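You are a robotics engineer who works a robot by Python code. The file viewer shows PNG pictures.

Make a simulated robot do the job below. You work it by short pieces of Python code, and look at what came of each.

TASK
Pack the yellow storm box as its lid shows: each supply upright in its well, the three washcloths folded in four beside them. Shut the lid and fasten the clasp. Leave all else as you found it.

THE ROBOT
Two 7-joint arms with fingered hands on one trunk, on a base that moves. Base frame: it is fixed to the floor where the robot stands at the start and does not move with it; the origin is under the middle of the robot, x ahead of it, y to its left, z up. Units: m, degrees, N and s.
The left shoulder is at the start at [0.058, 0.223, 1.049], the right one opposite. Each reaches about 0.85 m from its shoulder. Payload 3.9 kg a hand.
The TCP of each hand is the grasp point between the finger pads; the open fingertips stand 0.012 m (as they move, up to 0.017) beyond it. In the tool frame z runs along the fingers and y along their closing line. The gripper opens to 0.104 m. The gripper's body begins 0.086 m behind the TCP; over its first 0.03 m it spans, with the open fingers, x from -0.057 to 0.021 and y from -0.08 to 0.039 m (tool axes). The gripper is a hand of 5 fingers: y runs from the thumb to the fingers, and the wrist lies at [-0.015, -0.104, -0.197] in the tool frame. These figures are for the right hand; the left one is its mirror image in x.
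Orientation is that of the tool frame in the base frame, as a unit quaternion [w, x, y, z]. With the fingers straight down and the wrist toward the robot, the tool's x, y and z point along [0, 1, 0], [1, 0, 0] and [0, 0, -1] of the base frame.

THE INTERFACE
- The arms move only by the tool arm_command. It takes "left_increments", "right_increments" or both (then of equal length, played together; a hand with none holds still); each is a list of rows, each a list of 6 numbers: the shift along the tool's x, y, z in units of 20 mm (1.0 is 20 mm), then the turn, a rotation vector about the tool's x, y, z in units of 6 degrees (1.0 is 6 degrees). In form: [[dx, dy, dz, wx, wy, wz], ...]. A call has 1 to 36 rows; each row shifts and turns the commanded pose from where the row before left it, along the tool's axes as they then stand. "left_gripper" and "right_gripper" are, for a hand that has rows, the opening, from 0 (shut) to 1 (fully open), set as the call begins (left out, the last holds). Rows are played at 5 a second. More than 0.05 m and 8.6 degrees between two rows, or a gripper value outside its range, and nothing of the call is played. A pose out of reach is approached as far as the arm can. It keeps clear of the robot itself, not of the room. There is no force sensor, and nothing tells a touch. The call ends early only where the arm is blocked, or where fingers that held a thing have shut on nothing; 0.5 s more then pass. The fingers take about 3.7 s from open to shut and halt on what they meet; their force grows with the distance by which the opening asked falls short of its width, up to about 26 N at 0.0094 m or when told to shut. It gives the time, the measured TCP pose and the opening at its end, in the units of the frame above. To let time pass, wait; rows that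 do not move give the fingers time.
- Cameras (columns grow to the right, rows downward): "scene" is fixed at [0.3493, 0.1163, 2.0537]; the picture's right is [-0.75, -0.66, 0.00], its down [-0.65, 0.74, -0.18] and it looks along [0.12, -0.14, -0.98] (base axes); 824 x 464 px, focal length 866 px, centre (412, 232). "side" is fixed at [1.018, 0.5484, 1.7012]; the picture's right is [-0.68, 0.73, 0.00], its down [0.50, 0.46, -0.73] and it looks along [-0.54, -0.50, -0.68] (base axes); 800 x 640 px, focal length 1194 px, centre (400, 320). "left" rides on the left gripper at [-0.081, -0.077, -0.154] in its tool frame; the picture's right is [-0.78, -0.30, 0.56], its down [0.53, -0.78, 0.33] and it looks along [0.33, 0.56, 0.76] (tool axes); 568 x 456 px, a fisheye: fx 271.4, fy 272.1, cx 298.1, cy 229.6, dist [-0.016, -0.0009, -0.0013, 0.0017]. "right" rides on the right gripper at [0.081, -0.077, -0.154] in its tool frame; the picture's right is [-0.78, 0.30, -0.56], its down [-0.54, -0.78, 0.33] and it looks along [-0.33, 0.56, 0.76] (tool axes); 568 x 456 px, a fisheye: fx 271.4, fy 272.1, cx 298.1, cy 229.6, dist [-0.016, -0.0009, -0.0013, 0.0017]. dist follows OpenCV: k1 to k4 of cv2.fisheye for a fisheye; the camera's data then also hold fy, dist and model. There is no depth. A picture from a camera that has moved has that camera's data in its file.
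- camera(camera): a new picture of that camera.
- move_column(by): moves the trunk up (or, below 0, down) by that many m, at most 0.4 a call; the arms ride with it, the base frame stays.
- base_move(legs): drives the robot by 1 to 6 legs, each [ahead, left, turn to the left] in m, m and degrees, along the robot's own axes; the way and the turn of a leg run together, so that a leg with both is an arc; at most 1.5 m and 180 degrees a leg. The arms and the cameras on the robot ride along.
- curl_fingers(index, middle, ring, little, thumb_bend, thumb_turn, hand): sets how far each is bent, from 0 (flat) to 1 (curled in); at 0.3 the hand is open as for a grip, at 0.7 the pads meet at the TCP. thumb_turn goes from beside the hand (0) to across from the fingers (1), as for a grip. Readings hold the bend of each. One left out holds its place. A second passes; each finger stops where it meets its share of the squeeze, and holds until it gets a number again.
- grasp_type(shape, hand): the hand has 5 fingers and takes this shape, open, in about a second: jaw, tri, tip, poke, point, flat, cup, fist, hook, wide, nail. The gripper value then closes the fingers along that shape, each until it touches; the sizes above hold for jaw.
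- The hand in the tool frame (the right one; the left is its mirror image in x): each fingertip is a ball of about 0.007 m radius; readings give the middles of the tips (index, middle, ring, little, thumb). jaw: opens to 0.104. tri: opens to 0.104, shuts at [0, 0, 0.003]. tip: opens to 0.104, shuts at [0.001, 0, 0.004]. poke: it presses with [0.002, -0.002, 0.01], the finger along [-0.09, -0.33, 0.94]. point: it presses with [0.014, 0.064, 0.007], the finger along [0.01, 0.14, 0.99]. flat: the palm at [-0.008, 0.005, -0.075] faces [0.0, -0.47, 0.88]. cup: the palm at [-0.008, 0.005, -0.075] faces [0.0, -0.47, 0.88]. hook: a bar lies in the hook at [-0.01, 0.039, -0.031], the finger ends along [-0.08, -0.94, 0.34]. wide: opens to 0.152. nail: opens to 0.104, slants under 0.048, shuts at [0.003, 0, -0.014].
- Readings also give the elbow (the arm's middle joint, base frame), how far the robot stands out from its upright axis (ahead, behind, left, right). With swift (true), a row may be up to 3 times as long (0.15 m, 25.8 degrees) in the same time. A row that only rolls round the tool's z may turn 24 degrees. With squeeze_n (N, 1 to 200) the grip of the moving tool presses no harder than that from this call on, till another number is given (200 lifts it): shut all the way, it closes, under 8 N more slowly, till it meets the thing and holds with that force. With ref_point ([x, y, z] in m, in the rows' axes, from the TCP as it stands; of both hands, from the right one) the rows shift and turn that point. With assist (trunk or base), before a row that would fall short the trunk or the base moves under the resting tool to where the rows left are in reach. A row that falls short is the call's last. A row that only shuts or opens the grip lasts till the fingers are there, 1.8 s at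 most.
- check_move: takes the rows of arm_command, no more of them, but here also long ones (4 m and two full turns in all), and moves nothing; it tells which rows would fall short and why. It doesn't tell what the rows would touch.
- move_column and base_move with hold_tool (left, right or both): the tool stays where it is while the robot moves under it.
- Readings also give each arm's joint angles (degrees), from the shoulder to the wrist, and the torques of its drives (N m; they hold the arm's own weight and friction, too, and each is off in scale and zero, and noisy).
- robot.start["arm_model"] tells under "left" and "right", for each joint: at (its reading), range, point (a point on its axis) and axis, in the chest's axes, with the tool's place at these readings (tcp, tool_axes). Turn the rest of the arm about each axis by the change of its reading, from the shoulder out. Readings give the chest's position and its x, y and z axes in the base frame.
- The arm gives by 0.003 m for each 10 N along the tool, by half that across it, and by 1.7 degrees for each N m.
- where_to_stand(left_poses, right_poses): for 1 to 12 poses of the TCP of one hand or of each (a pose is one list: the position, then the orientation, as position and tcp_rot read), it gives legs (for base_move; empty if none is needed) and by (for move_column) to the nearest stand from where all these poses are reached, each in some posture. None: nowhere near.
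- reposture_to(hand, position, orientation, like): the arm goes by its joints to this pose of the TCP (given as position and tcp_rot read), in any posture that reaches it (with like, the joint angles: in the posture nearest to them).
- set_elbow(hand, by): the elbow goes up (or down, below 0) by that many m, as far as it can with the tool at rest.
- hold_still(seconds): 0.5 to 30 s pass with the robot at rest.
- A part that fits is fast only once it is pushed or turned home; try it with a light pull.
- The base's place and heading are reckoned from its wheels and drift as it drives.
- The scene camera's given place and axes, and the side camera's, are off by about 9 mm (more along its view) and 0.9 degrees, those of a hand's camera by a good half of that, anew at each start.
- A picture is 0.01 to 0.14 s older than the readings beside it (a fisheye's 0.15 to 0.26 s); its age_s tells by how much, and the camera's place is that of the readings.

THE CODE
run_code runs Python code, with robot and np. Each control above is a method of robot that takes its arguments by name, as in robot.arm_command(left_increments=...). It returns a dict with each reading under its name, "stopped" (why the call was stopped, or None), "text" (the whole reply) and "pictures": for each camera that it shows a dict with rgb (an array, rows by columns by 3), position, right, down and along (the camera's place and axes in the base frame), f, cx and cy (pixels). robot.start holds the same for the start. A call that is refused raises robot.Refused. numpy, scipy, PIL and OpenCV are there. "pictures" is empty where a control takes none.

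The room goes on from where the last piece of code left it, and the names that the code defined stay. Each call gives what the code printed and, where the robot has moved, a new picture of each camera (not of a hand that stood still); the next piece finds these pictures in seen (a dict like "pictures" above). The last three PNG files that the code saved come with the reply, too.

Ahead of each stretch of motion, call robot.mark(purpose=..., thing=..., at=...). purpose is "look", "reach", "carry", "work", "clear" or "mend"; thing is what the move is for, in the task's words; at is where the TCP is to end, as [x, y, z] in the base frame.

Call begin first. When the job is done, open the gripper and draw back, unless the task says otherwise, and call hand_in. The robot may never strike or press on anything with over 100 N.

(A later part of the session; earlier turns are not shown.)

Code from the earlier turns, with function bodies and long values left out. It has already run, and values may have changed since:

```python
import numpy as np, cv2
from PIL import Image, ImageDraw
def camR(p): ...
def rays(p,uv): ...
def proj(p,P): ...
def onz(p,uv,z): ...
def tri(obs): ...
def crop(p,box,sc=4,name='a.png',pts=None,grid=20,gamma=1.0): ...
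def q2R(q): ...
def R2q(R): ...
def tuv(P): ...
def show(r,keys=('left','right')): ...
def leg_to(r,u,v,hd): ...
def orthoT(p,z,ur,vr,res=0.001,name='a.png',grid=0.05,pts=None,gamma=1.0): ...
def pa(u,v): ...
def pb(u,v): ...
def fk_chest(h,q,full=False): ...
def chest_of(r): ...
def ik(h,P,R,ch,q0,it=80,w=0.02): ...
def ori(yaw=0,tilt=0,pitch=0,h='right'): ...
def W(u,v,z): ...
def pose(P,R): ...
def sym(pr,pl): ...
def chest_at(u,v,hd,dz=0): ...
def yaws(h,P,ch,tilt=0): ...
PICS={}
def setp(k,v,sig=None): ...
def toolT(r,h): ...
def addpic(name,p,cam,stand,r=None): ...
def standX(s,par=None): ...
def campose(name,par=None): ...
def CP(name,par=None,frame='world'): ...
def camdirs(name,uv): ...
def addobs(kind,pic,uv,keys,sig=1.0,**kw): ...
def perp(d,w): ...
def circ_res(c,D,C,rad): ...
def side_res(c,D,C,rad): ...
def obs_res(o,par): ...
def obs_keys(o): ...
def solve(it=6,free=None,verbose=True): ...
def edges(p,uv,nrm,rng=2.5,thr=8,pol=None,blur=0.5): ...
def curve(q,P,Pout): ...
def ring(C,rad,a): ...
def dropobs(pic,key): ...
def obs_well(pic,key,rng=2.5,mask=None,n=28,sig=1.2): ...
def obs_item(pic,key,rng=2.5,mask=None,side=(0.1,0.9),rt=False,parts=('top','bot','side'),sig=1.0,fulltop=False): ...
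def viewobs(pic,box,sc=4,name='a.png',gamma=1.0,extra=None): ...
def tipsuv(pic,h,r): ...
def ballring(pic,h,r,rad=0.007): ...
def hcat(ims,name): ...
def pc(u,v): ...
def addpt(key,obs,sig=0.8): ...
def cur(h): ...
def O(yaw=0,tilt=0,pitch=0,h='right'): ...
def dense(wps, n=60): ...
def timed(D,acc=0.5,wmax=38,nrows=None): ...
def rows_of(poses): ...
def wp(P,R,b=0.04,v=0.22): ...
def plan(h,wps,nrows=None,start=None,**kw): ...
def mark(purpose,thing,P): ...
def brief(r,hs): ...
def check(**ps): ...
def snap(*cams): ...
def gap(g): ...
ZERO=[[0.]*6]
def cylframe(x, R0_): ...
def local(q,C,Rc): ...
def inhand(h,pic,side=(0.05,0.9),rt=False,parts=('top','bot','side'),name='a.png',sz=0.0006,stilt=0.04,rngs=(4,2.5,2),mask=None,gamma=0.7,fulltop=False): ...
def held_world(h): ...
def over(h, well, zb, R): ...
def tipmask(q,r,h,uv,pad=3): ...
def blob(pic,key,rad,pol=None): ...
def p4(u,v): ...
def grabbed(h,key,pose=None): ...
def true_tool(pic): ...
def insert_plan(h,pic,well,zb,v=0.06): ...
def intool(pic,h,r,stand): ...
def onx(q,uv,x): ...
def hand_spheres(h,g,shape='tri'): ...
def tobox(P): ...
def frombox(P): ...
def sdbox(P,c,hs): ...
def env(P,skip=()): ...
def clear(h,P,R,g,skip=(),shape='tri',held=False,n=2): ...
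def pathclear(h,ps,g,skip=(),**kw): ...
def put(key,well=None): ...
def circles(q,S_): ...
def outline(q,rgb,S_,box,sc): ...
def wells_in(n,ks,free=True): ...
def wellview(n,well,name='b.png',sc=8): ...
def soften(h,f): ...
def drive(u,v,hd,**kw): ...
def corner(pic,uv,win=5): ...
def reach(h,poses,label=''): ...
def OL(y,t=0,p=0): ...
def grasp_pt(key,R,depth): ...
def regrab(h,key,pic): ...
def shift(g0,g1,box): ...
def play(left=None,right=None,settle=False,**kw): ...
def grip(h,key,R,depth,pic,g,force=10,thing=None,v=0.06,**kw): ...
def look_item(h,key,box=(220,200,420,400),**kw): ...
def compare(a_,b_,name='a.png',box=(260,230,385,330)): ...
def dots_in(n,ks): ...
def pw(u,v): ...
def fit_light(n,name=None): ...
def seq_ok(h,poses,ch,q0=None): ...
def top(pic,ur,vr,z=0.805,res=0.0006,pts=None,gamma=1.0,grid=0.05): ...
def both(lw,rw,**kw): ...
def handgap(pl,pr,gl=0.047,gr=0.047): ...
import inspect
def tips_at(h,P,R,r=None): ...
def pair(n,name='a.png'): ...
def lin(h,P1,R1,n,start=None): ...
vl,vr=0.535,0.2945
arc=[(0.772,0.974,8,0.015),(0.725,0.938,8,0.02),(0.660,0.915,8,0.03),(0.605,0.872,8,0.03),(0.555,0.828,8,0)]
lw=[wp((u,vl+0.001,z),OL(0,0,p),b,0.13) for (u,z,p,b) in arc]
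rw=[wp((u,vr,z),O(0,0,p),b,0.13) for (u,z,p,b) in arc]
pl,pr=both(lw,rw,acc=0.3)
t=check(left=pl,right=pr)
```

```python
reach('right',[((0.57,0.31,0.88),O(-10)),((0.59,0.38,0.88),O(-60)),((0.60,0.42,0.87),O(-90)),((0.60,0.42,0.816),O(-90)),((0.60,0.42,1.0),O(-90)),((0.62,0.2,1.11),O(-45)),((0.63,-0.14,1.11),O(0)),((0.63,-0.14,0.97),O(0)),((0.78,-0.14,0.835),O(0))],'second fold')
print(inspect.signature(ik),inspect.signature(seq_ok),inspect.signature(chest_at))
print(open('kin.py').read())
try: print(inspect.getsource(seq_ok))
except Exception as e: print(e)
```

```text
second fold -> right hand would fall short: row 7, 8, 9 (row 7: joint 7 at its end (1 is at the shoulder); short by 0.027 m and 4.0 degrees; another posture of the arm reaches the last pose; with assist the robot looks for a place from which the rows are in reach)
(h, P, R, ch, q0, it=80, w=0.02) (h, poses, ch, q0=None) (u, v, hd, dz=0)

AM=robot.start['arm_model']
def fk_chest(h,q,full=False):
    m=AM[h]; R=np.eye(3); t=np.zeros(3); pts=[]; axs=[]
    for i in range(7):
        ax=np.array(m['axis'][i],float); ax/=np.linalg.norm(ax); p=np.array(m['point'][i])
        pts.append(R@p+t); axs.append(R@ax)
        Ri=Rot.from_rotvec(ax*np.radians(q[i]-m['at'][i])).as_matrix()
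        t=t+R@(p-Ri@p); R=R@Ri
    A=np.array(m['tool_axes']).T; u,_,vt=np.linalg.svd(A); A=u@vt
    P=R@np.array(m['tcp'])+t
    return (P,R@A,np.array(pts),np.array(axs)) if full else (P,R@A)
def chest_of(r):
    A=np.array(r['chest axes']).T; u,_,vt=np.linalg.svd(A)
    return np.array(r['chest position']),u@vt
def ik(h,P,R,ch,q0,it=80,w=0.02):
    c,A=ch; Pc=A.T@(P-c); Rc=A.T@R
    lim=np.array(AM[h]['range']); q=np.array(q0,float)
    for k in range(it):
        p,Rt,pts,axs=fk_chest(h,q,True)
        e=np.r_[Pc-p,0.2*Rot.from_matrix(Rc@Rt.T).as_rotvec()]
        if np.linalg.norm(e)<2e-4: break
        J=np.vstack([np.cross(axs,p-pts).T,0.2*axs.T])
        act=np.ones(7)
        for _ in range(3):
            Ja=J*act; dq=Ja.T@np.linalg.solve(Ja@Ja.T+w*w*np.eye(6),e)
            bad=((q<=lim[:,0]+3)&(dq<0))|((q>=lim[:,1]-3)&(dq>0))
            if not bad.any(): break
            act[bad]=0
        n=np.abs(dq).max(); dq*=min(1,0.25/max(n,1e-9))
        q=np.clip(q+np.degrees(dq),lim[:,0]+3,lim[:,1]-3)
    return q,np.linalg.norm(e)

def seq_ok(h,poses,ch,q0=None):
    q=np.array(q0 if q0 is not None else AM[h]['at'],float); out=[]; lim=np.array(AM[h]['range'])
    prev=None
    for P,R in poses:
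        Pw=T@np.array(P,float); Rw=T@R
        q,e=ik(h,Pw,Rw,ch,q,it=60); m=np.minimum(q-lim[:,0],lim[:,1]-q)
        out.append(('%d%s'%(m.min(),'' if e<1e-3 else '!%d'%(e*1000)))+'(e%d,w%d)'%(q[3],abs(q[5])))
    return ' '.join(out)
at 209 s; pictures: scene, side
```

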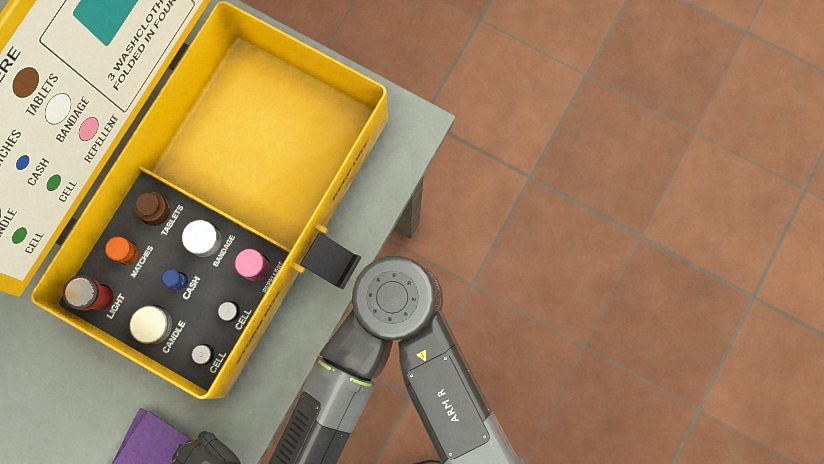

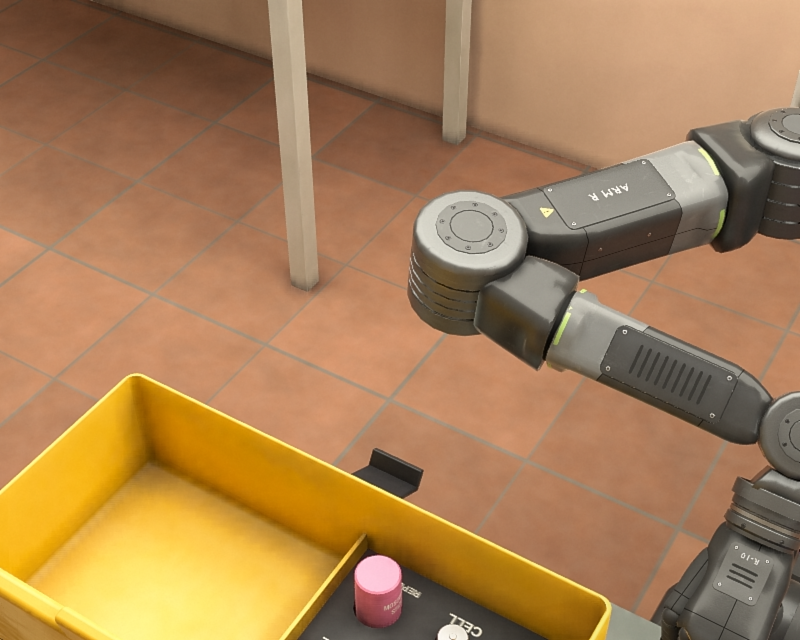

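```python
pre=[((0.57,0.31,0.88),O(-10)),((0.59,0.38,0.88),O(-60)),((0.60,0.42,0.87),O(-90)),((0.60,0.42,0.816),O(-90)),((0.60,0.42,1.0),O(-90)),((0.62,0.25,1.10),O(-90))]
for uu in (0.69,0.72):
  for p in (0,15):
    reach('right',pre+[((uu,-0.05,1.10),O(-89,0,p)),((uu,-0.225,1.02),O(-89,0,p)),((uu,-0.225,0.955),O(-89,0,p)),((uu,-0.14,0.9),O(-89,0,p)),((uu,-0.085,0.835),O(-89,0,p))],'leftward %.2f %d'%(uu,p))
for P,p in (((0.71,-0.085,0.835),0),((0.71,-0.085,0.835),10),((0.71,-0.225,0.955),0),((0.71,-0.2,0.835),0),((0.71,-0.2,0.835),15)):
    print(P,p,clear('right',np.array(P),O(-89,0,p),0.0,n=4),clear('right',np.array(P),O(-89,0,p),0.03,n=4))
```

```text
leftward 0.69 0 -> every row is in reach
leftward 0.69 15 -> every row is in reach
leftward 0.72 0 -> right hand would fall short: row 8 (row 8: the arm is stretched; short by 0.033 m and 0.0 degrees; another posture of the arm reaches the last pose; with assist the robot looks for a place from which the rows are in reach)
leftward 0.72 15 -> every row is in reach
(0.71, -0.085, 0.835) 0 [(17.4, 'floor'), (23.0, 'table'), (28.1, 'div'), (37.2, 'foam')] [(17.4, 'floor'), (21.4, 'div'), (23.0, 'table'), (29.5, 'foam')]
(0.71, -0.085, 0.835) 10 [(16.4, 'floor'), (20.0, 'div'), (22.0, 'table'), (32.0, 'foam')] [(13.8, 'floor'), (14.7, 'div'), (19.4, 'table'), (24.6, 'foam')]
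(0.71, -0.225, 0.955) 0 [(35.0, 'rightw'), (87.4, 'lid'), (95.7, 'front'), (134.4, 'back')] [(26.6, 'rightw'), (87.4, 'lid'), (95.7, 'front'), (134.4, 'back')]
(0.71, -0.2, 0.835) 0 [(17.4, 'floor'), (18.4, 'rightw'), (23.0, 'table'), (60.0, 'front')] [(12.4, 'rightw'), (17.4, 'floor'), (23.0, 'table'), (60.0, 'front')]
(0.71, -0.2, 0.835) 15 [(15.7, 'floor'), (21.3, 'table'), (29.1, 'rightw'), (56.7, 'lid')] [(11.8, 'floor'), (17.4, 'table'), (23.3, 'rightw'), (56.7, 'lid')]
at 209 s; pictures: scene, side
```

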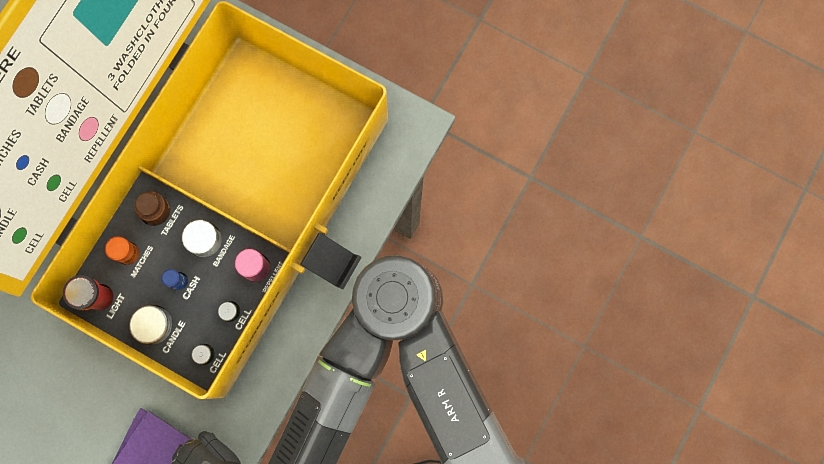

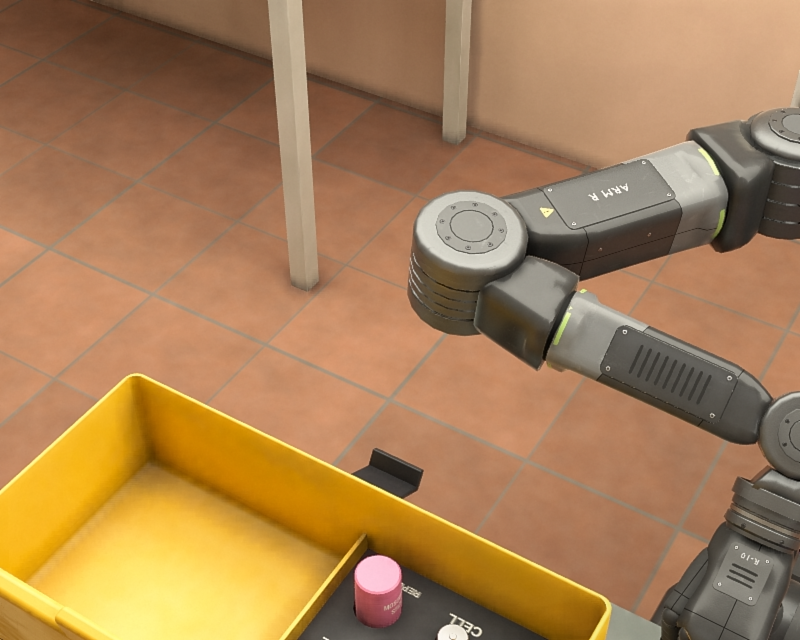

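```python
p0l=lin('left',(0.543,0.536,0.829),OL(0,0,8),4); p0r=lin('right',(0.543,0.2945,0.829),O(0,0,8),4)
lw=[wp((0.538,0.545,0.885),OL(0,0,5),0.03),wp((0.585,0.76,0.925),OL(0,0,0),0)]
rw=[wp((0.538,0.297,0.885),O(-5,0,5),0.03),wp((0.595,0.422,0.872),O(-90),0)]
pr_=plan('right',rw,start=p0r[-1]); pl_=plan('left',lw,start=p0l[-1])
pl=p0l+pl_[1:]; pr=p0r+pr_[1:]; pl=pl+[pl[-1]]*(len(pr)-len(pl)); print(len(pl),len(pr))
t=check(left=pl,right=pr); pathclear('right',pr,0.05); print(handgap(pl,pr))
if 'fall short' not in t:
    mark('reach','purple washcloth',(0.595,0.422,0.872))
    r=play(left=pl,right=pr,left_gripper=gap(0.047),right_gripper=gap(0.052),settle=True)
    n=snap('left','right','scene')
    hcat([top(k,(0.48,0.74),(0.22,0.62),z=0.809,res=0.0006) for k in n[:2]],'a.png'); pair(n[:2],'c.png')
```

```text
20 20
check: every row is in reach
left fingertips at the last pose, as now bent (base frame): [[0.432, 0.85, 0.92], [0.427, 0.867, 0.92], [0.417, 0.882, 0.99], [0.413, 0.893, 0.994], [0.415, 0.857, 0.92]]
right fingertips at the last pose, as now bent (base frame): [[0.511, 0.527, 0.868], [0.492, 0.521, 0.869], [0.476, 0.526, 0.938], [0.464, 0.525, 0.943], [0.501, 0.539, 0.869]]
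clear mm (row): [(11.8, 'table', 1), (36.0, 'leftw', 1), (36.2, 'front', 1), (54.3, 'foam', 1)]
hand gap mm [ 31.  31.  31.  31.  32.  31.  28.  39.  60.  84. 110. 138. 157. 159. 140. 125. 113. 105. 102. 101.]
None
t 213.4 stopped None chest z 1.058
 left [0.5853 0.76   0.9244] y [ 1.    -0.007  0.005] z [ 0.005 -0.006 -1.   ] gap 0.0479 J [106.7, 81.0, -84.0, 116.1, 75.0, -70.5, 37.3] elbow [0.22 0.93 1.06]
 right [0.5954 0.4215 0.872 ] y [ 0.003 -1.    -0.   ] z [-0.004  0.    -1.   ] gap 0.0524 J [112.6, -10.8, -105.5, 64.4, -82.6, 114.8, -20.2] elbow [0.47 0.25 1.12]
pics ['L61', 'R61', 'sc61']
at 213 s; pictures: scene, right, left, side, a.png, c.png
```

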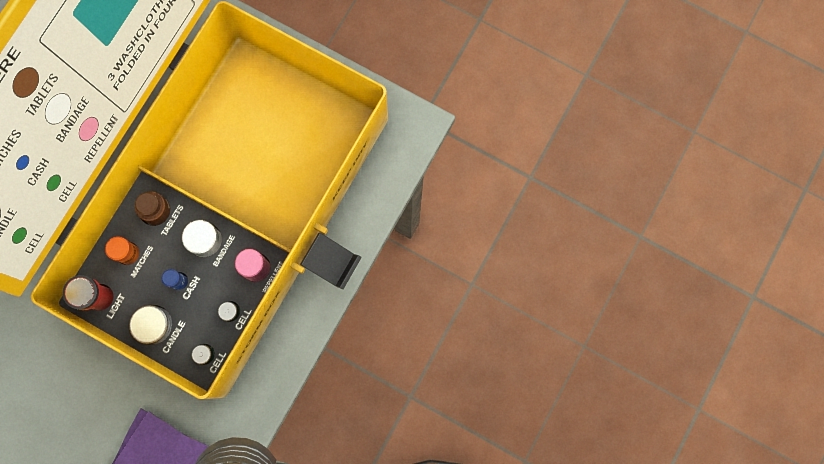

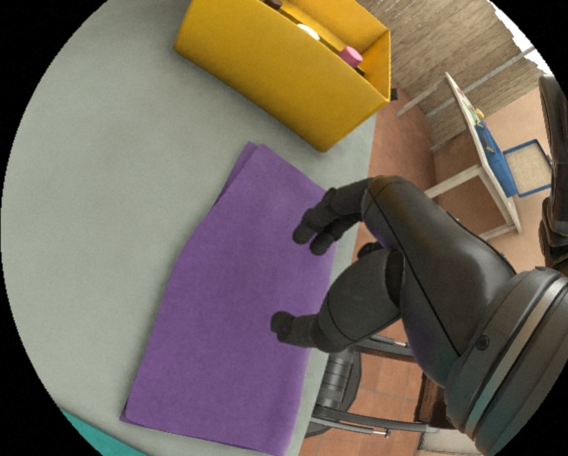

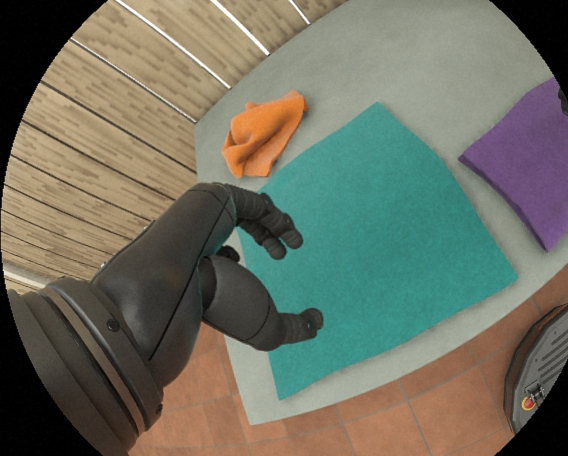

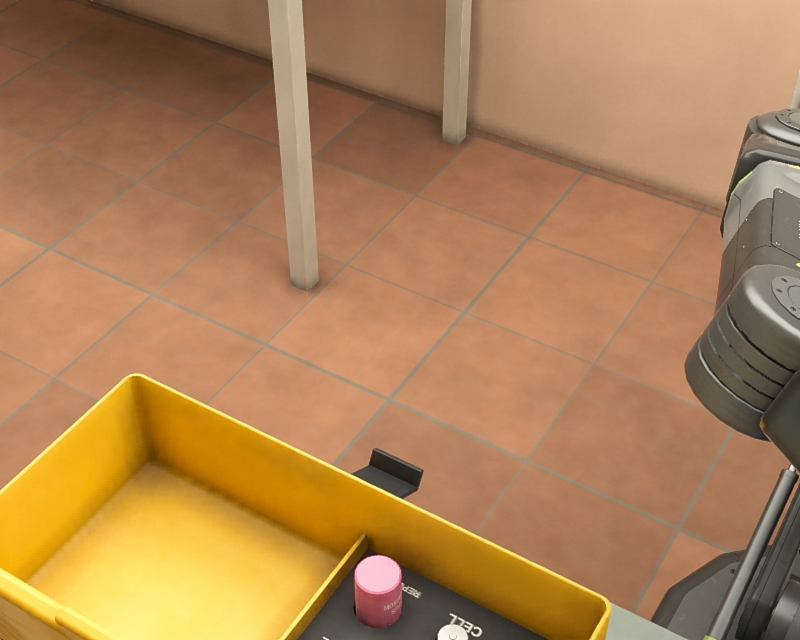

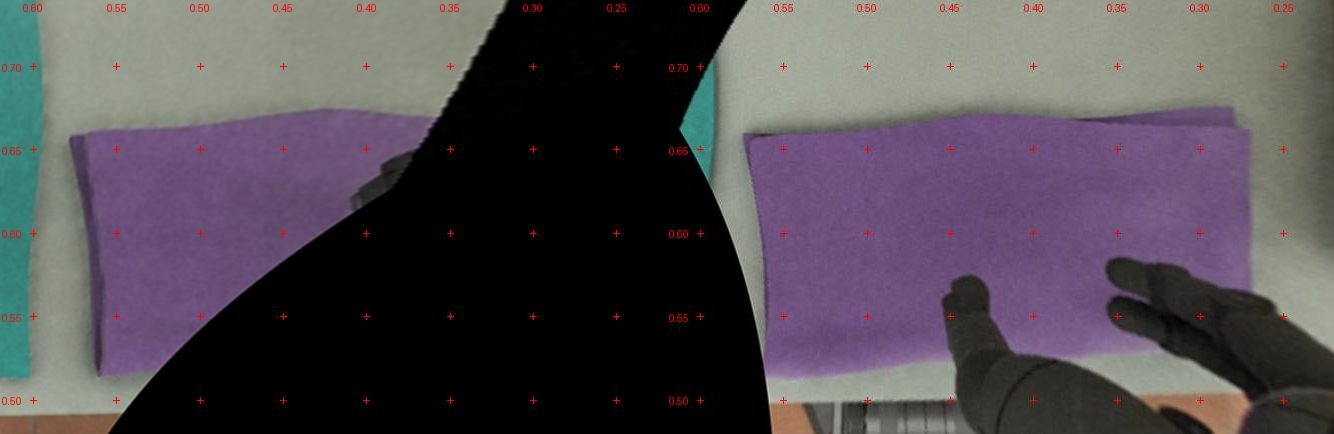

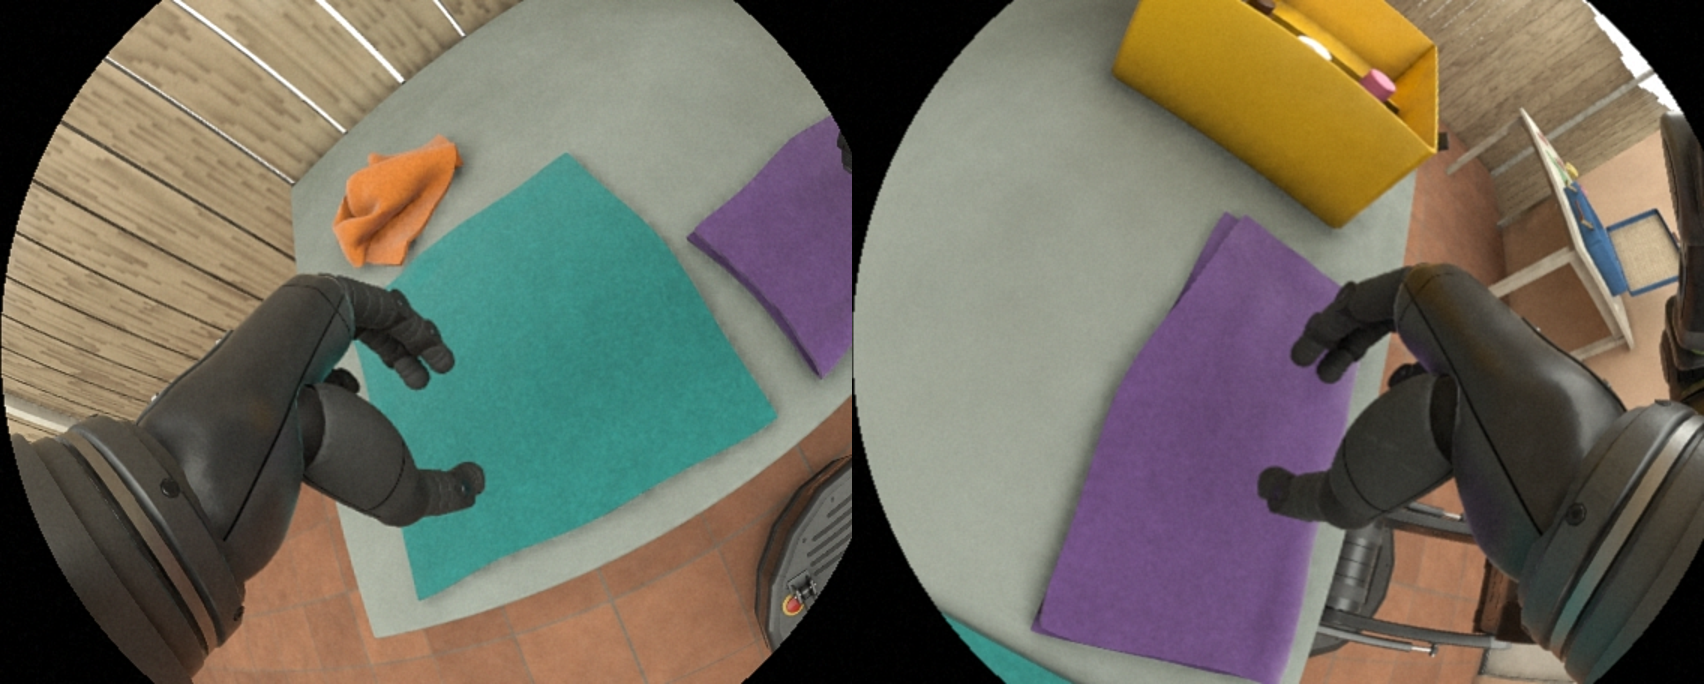

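```python
GR=np.array([0.598,0.4195,0.8155])
pr=plan('right',[wp(GR,O(-88),0,0.09)])
t=check(right=pr)
if 'fall short' not in t:
    mark('reach','purple washcloth',GR)
    r=play(right=pr)
    mark('work','purple washcloth',GR)
    r=play(right=ZERO,right_gripper=0,settle=True)
    print(r['right_fingertips'])
    n=snap('left','right','scene')
    hcat([top(k,(0.48,0.74),(0.22,0.62),z=0.809,res=0.0006) for k in n[:2]],'a.png'); pair(n[:2],'c.png')
```

```text
check: every row is in reach
right fingertips at the last pose, as now bent (base frame): [[0.519, 0.496, 0.812], [0.503, 0.492, 0.812], [0.478, 0.527, 0.872], [0.467, 0.526, 0.878], [0.496, 0.559, 0.813]]
t 214.5 stopped None chest z 1.058
 right [0.5975 0.4196 0.8169] y [ 0.033 -0.999 -0.   ] z [-0.002  0.    -1.   ] gap 0.0521 J [103.9, -9.9, -103.4, 65.2, -92.1, 114.0, -19.7] elbow [0.47 0.24 1.07]
t 217.9 stopped None chest z 1.058
 right [0.5987 0.4188 0.8179] y [ 0.031 -1.    -0.002] z [ 0.002  0.002 -1.   ] gap 0.0000 J [104.0, -9.8, -103.4, 65.2, -92.2, 113.9, -19.7] elbow [0.47 0.24 1.07]
[[0.0092, 0.0027, 0.0047], [-0.0087, 0.004, 0.0039], [-0.0245, -0.0073, -0.0617], [-0.0366, -0.0068, -0.0673], [-0.0009, -0.0156, 0.0032]]
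pics ['L62', 'R62', 'sc62']
at 218 s; pictures: scene, right, side, a.png, c.png
```

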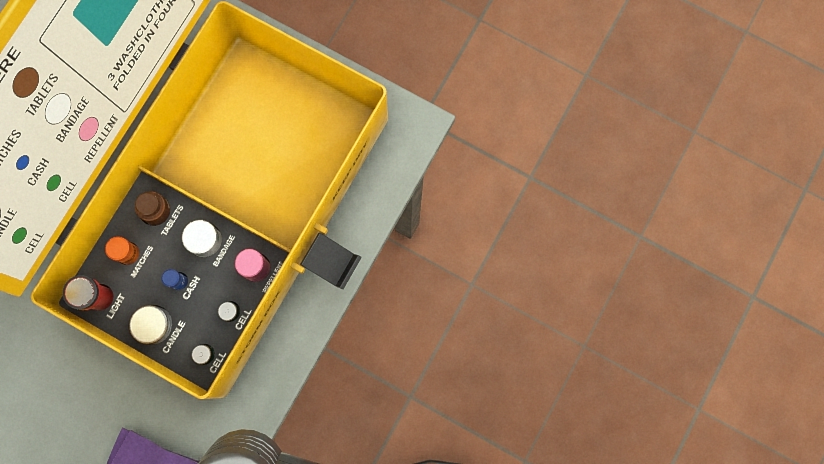

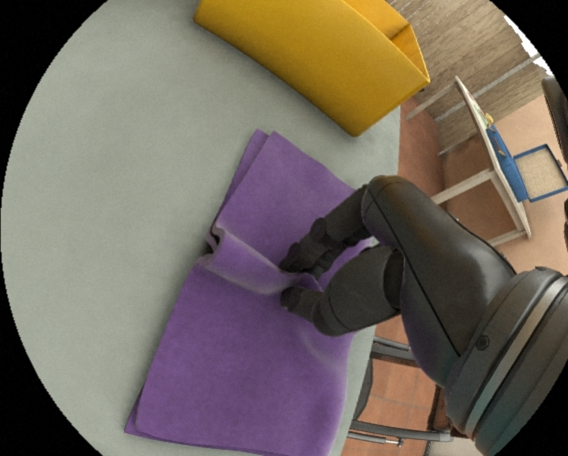

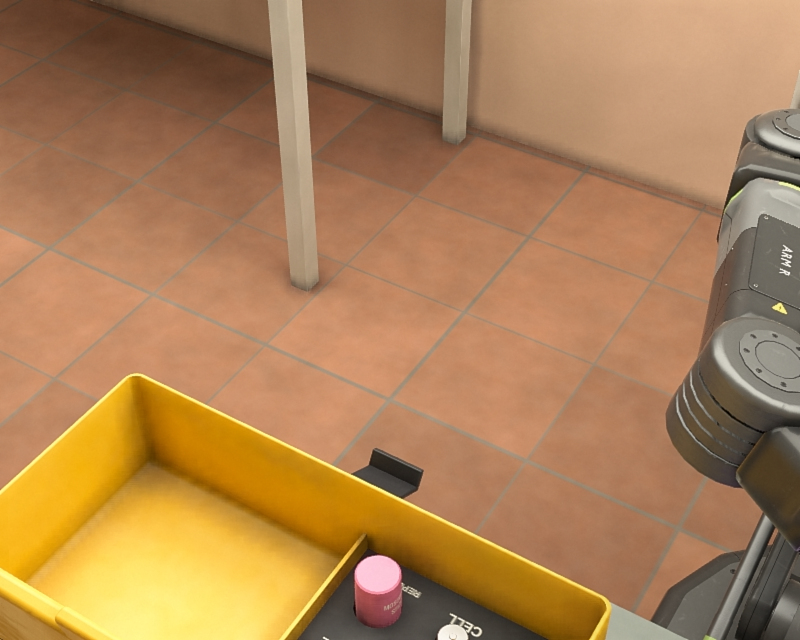

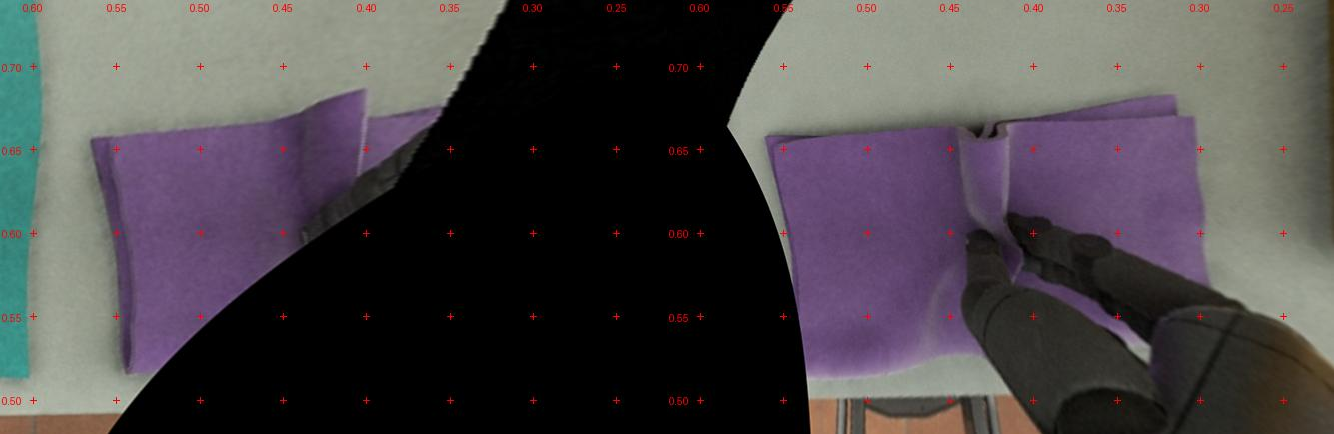

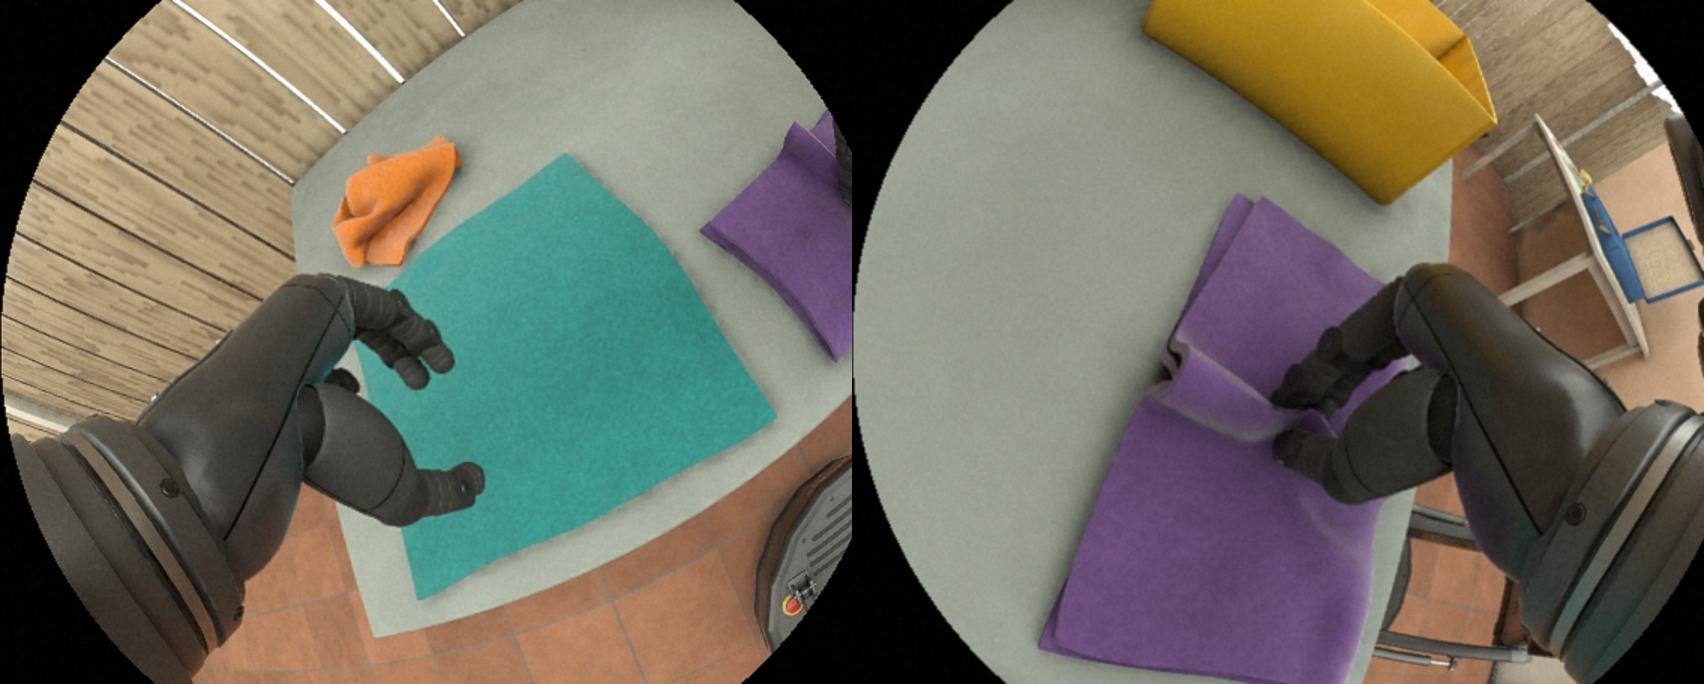

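```python
pr=plan('right',[wp((0.60,0.418,0.93),O(-88),0.04,0.13),wp((0.61,0.385,1.02),O(-89,0,0),0,0.15)])
t=check(right=pr)
if 'fall short' not in t:
    mark('carry','purple washcloth',(0.61,0.385,1.02))
    r=play(right=pr,settle=True)
    n=snap('left','right','scene','side')
    pair(n[:2],'c.png')
```

```text
check: every row is in reach
right fingertips at the last pose, as now bent (base frame): [[0.531, 0.495, 1.014], [0.514, 0.489, 1.013], [0.497, 0.497, 1.081], [0.486, 0.495, 1.086], [0.519, 0.51, 1.015]]
t 220.4 stopped None chest z 1.058
 right [0.6096 0.3863 1.0184] y [ 0.019 -1.    -0.001] z [-0.006  0.001 -1.   ] gap 0.0000 J [135.7, -9.7, -116.7, 59.7, -64.0, 115.1, -36.8] elbow [0.42 0.24 1.23]
pics ['L63', 'R63', 'sc63', 'sd63']
at 222 s; pictures: scene, right, side, c.png
```

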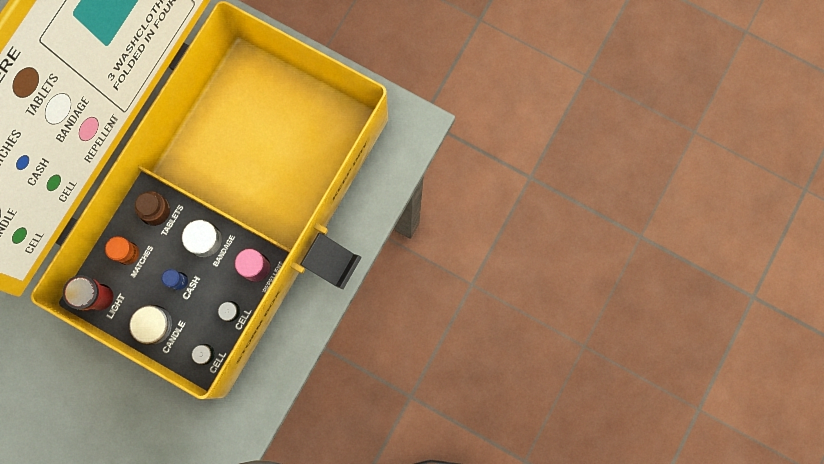

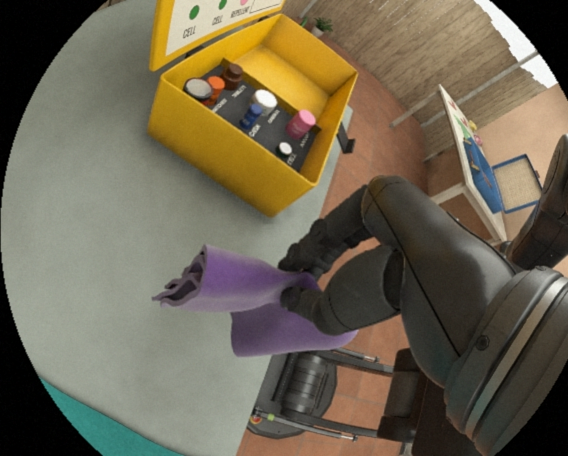

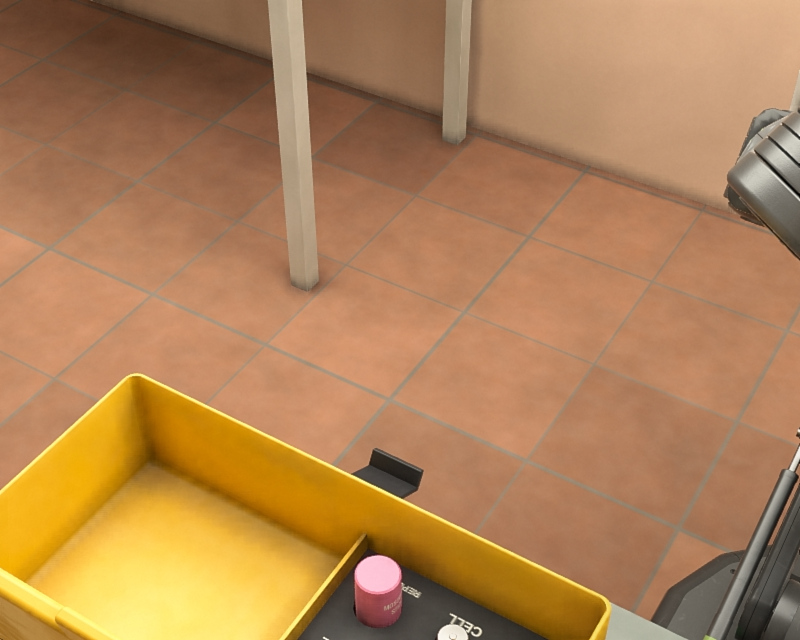

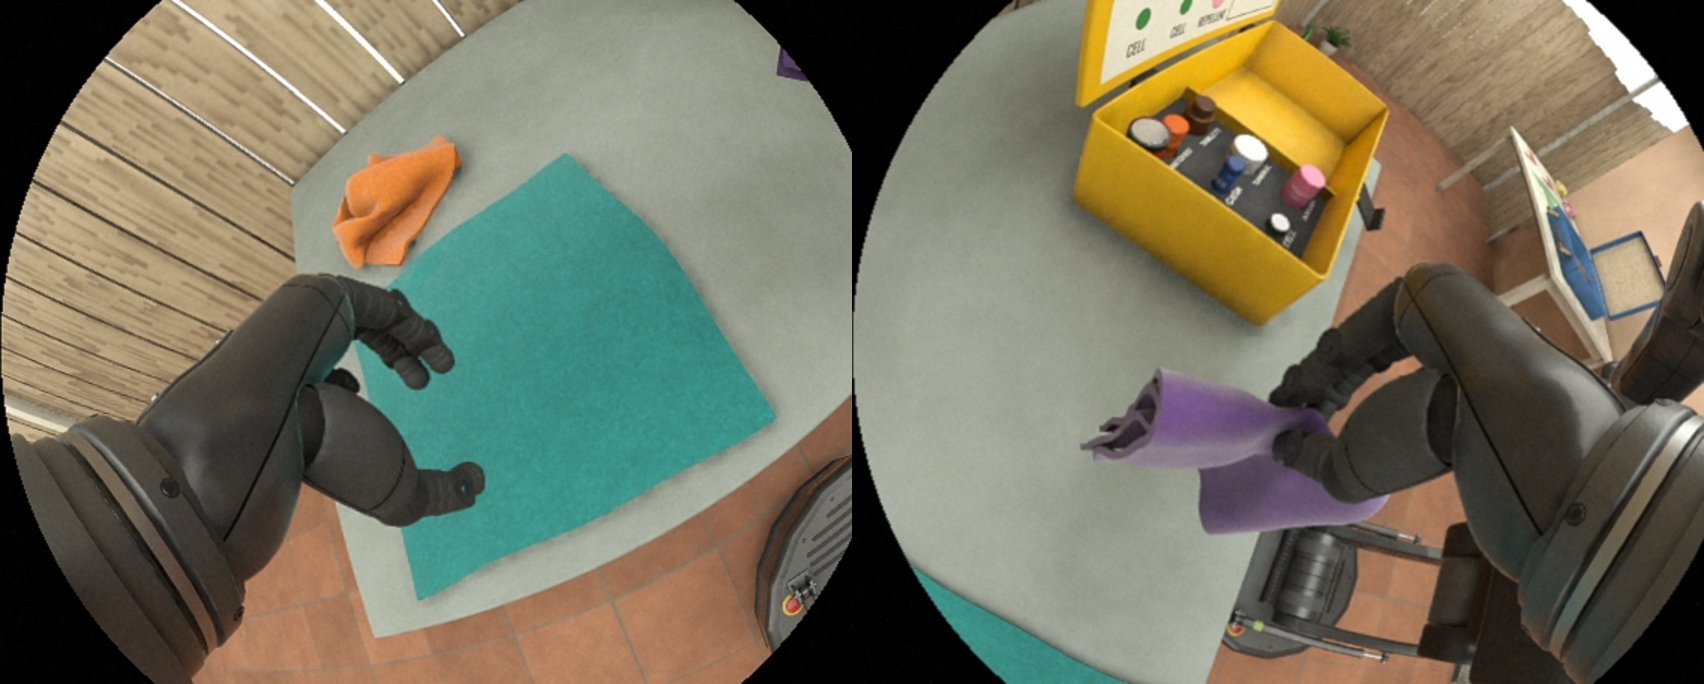

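```python
pr=plan('right',[wp((0.635,0.33,1.115),O(-89,0,0),0.06,0.2),wp((0.70,-0.02,1.115),O(-89,0,8),0.06,0.2),wp((0.705,-0.165,1.07),O(-89,0,12),0,0.2)],acc=0.35)
t=check(right=pr); pathclear('right',pr,0.0); print(len(pr))
if 'fall short' not in t:
    mark('carry','purple washcloth',(0.705,-0.165,1.07))
    r=play(right=pr,settle=True)
    n=snap('right','scene','side')
```

```text
check: every row is in reach
right fingertips at the last pose, as now bent (base frame): [[0.733, -0.028, 1.066], [0.714, -0.033, 1.065], [0.694, -0.014, 1.133], [0.682, -0.015, 1.137], [0.718, -0.013, 1.063]]
clear mm (row): [(110.2, 'lid', 18), (164.7, 'rightw', 18), (169.9, 'front', 18), (177.4, 'leftw', 1), (194.7, 'back', 18), (209.1, 'table', 1)]
19
t 227.0 stopped None chest z 1.058
 right [ 0.7052 -0.1644  1.0691] y [ 0.018 -0.978  0.208] z [ 0.004 -0.208 -0.978] gap 0.0000 J [133.4, 37.7, -125.8, 47.6, -111.4, 97.0, -94.4] elbow [ 0.39 -0.02  1.19]
pics ['R64', 'sc64', 'sd64']
at 227 s; pictures: scene, right, side
```

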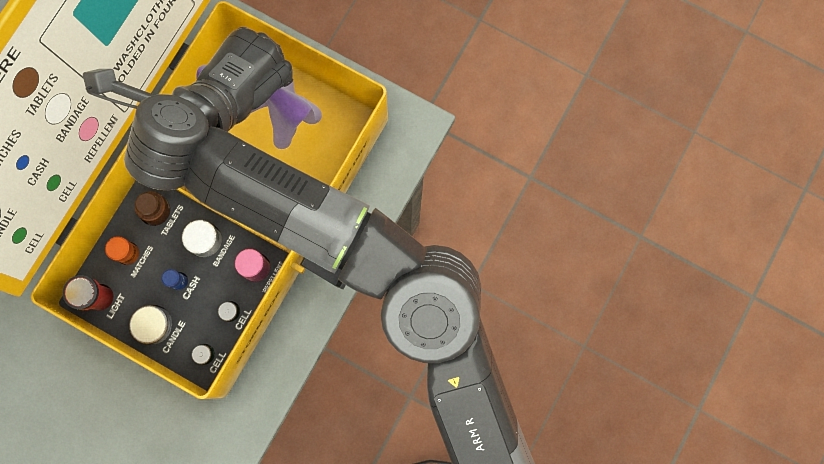

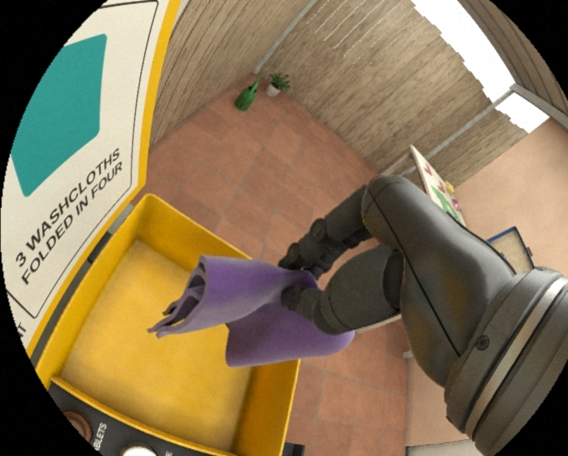

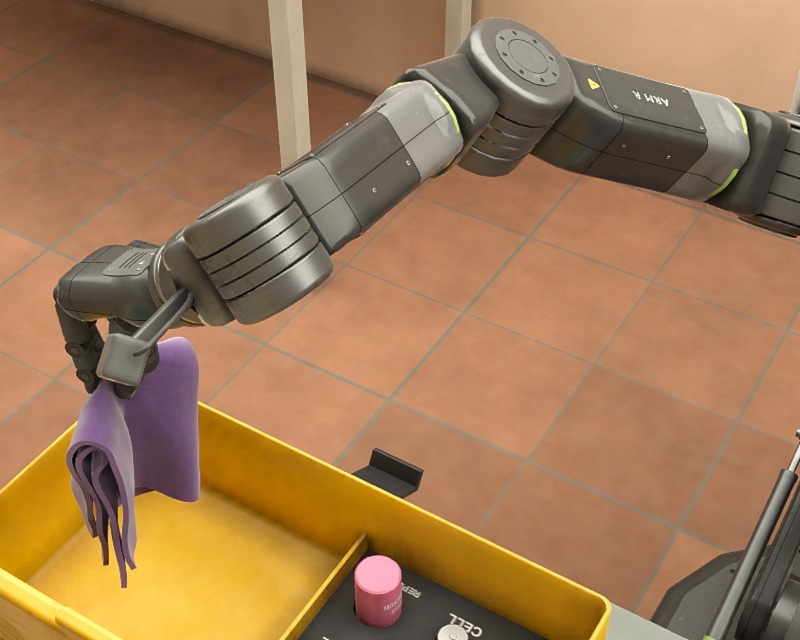

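```python
print(tri([(CP('sd64'),(199,501)),(CP('R64'),(229,366))]))
print(tri([(CP('sd64'),(124,587)),(CP('R64'),(148,330))]))
print(tri([(CP('sd64'),(199,501)),(CP('sc64'),(281,148))]))
print(tri([(CP('sd64'),(186,340)),(CP('R64'),(352,338))]))
for z in (0.92,1.0,1.06): print(z,onz(CP('sc64'),(319,117),z),onz(CP('sc64'),(281,148),z))
crop(PICS['sc64']['p'],(240,60,350,170),6,'a.png')
```

```text
(array([ 0.6773, -0.123 ,  0.9256]), array([0.0014, 0.0014]))
(array([ 0.7721, -0.1178,  0.9259]), array([0., 0.]))
(array([ 0.6737, -0.1262,  0.9211]), array([0.0008, 0.0008]))
(array([ 0.6309, -0.1519,  1.0549]), array([0.0022, 0.0022]))
0.92 [ 0.6527 -0.19    0.92  ] [ 0.6744 -0.127   0.92  ]
1.0 [ 0.6327 -0.172   1.    ] [ 0.6528 -0.1135  1.    ]
1.06 [ 0.6176 -0.1586  1.06  ] [ 0.6366 -0.1034  1.06  ]
at 227 s; pictures: a.png
```

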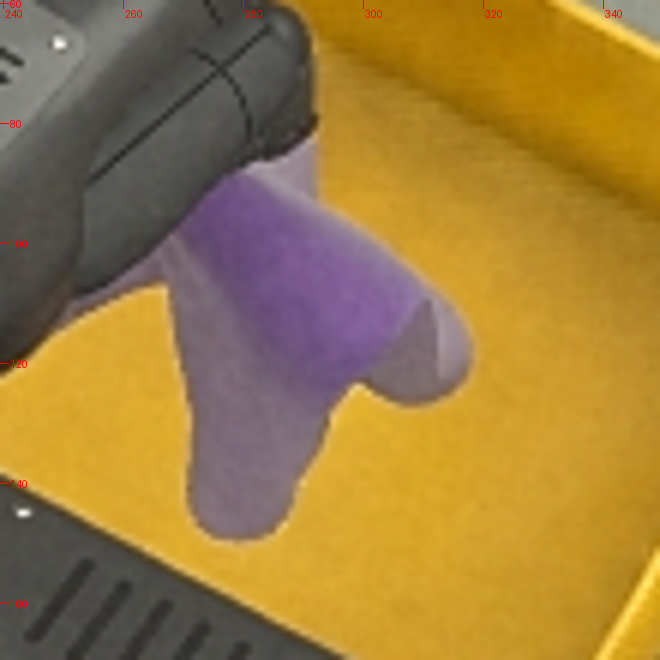

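```python
pr=plan('right',[wp((0.700,-0.092,0.985),O(-89,0,8),0.025,0.14),wp((0.703,-0.105,0.94),O(-89,0,6),0.02,0.12),wp((0.715,-0.16,0.89),O(-89,0,4),0.03,0.12),wp((0.724,-0.186,0.838),O(-89,0,2),0,0.10)],acc=0.3)
t=check(right=pr); pathclear('right',pr,0.0); print(len(pr))
if 'fall short' not in t:
    mark('carry','purple washcloth',(0.724,-0.186,0.838))
    r=play(right=pr,settle=True)
    n=snap('right','scene','side')
    hcat([top(k,(0.58,0.87),(-0.29,0.0),z=0.82,res=0.0005) for k in n],'a.png')
```

```text
check: every row is in reach
right fingertips at the last pose, as now bent (base frame): [[0.755, -0.045, 0.834], [0.737, -0.05, 0.833], [0.719, -0.042, 0.904], [0.707, -0.045, 0.909], [0.741, -0.031, 0.835]]
clear mm (row): [(20.6, 'floor', 13), (26.2, 'table', 13), (33.4, 'rightw', 13), (48.3, 'lid', 13), (71.4, 'front', 10), (102.7, 'div', 7)]
14
t 231.8 stopped None chest z 1.058
 right [ 0.7241 -0.1858  0.84  ] y [ 0.015 -0.999  0.035] z [ 0.005 -0.035 -0.999] gap 0.0000 J [109.8, 42.2, -121.6, 43.8, -106.4, 78.8, -85.5] elbow [ 0.41 -0.04  1.08]
pics ['R65', 'sc65', 'sd65']
at 232 s; pictures: scene, right, side, a.png
```

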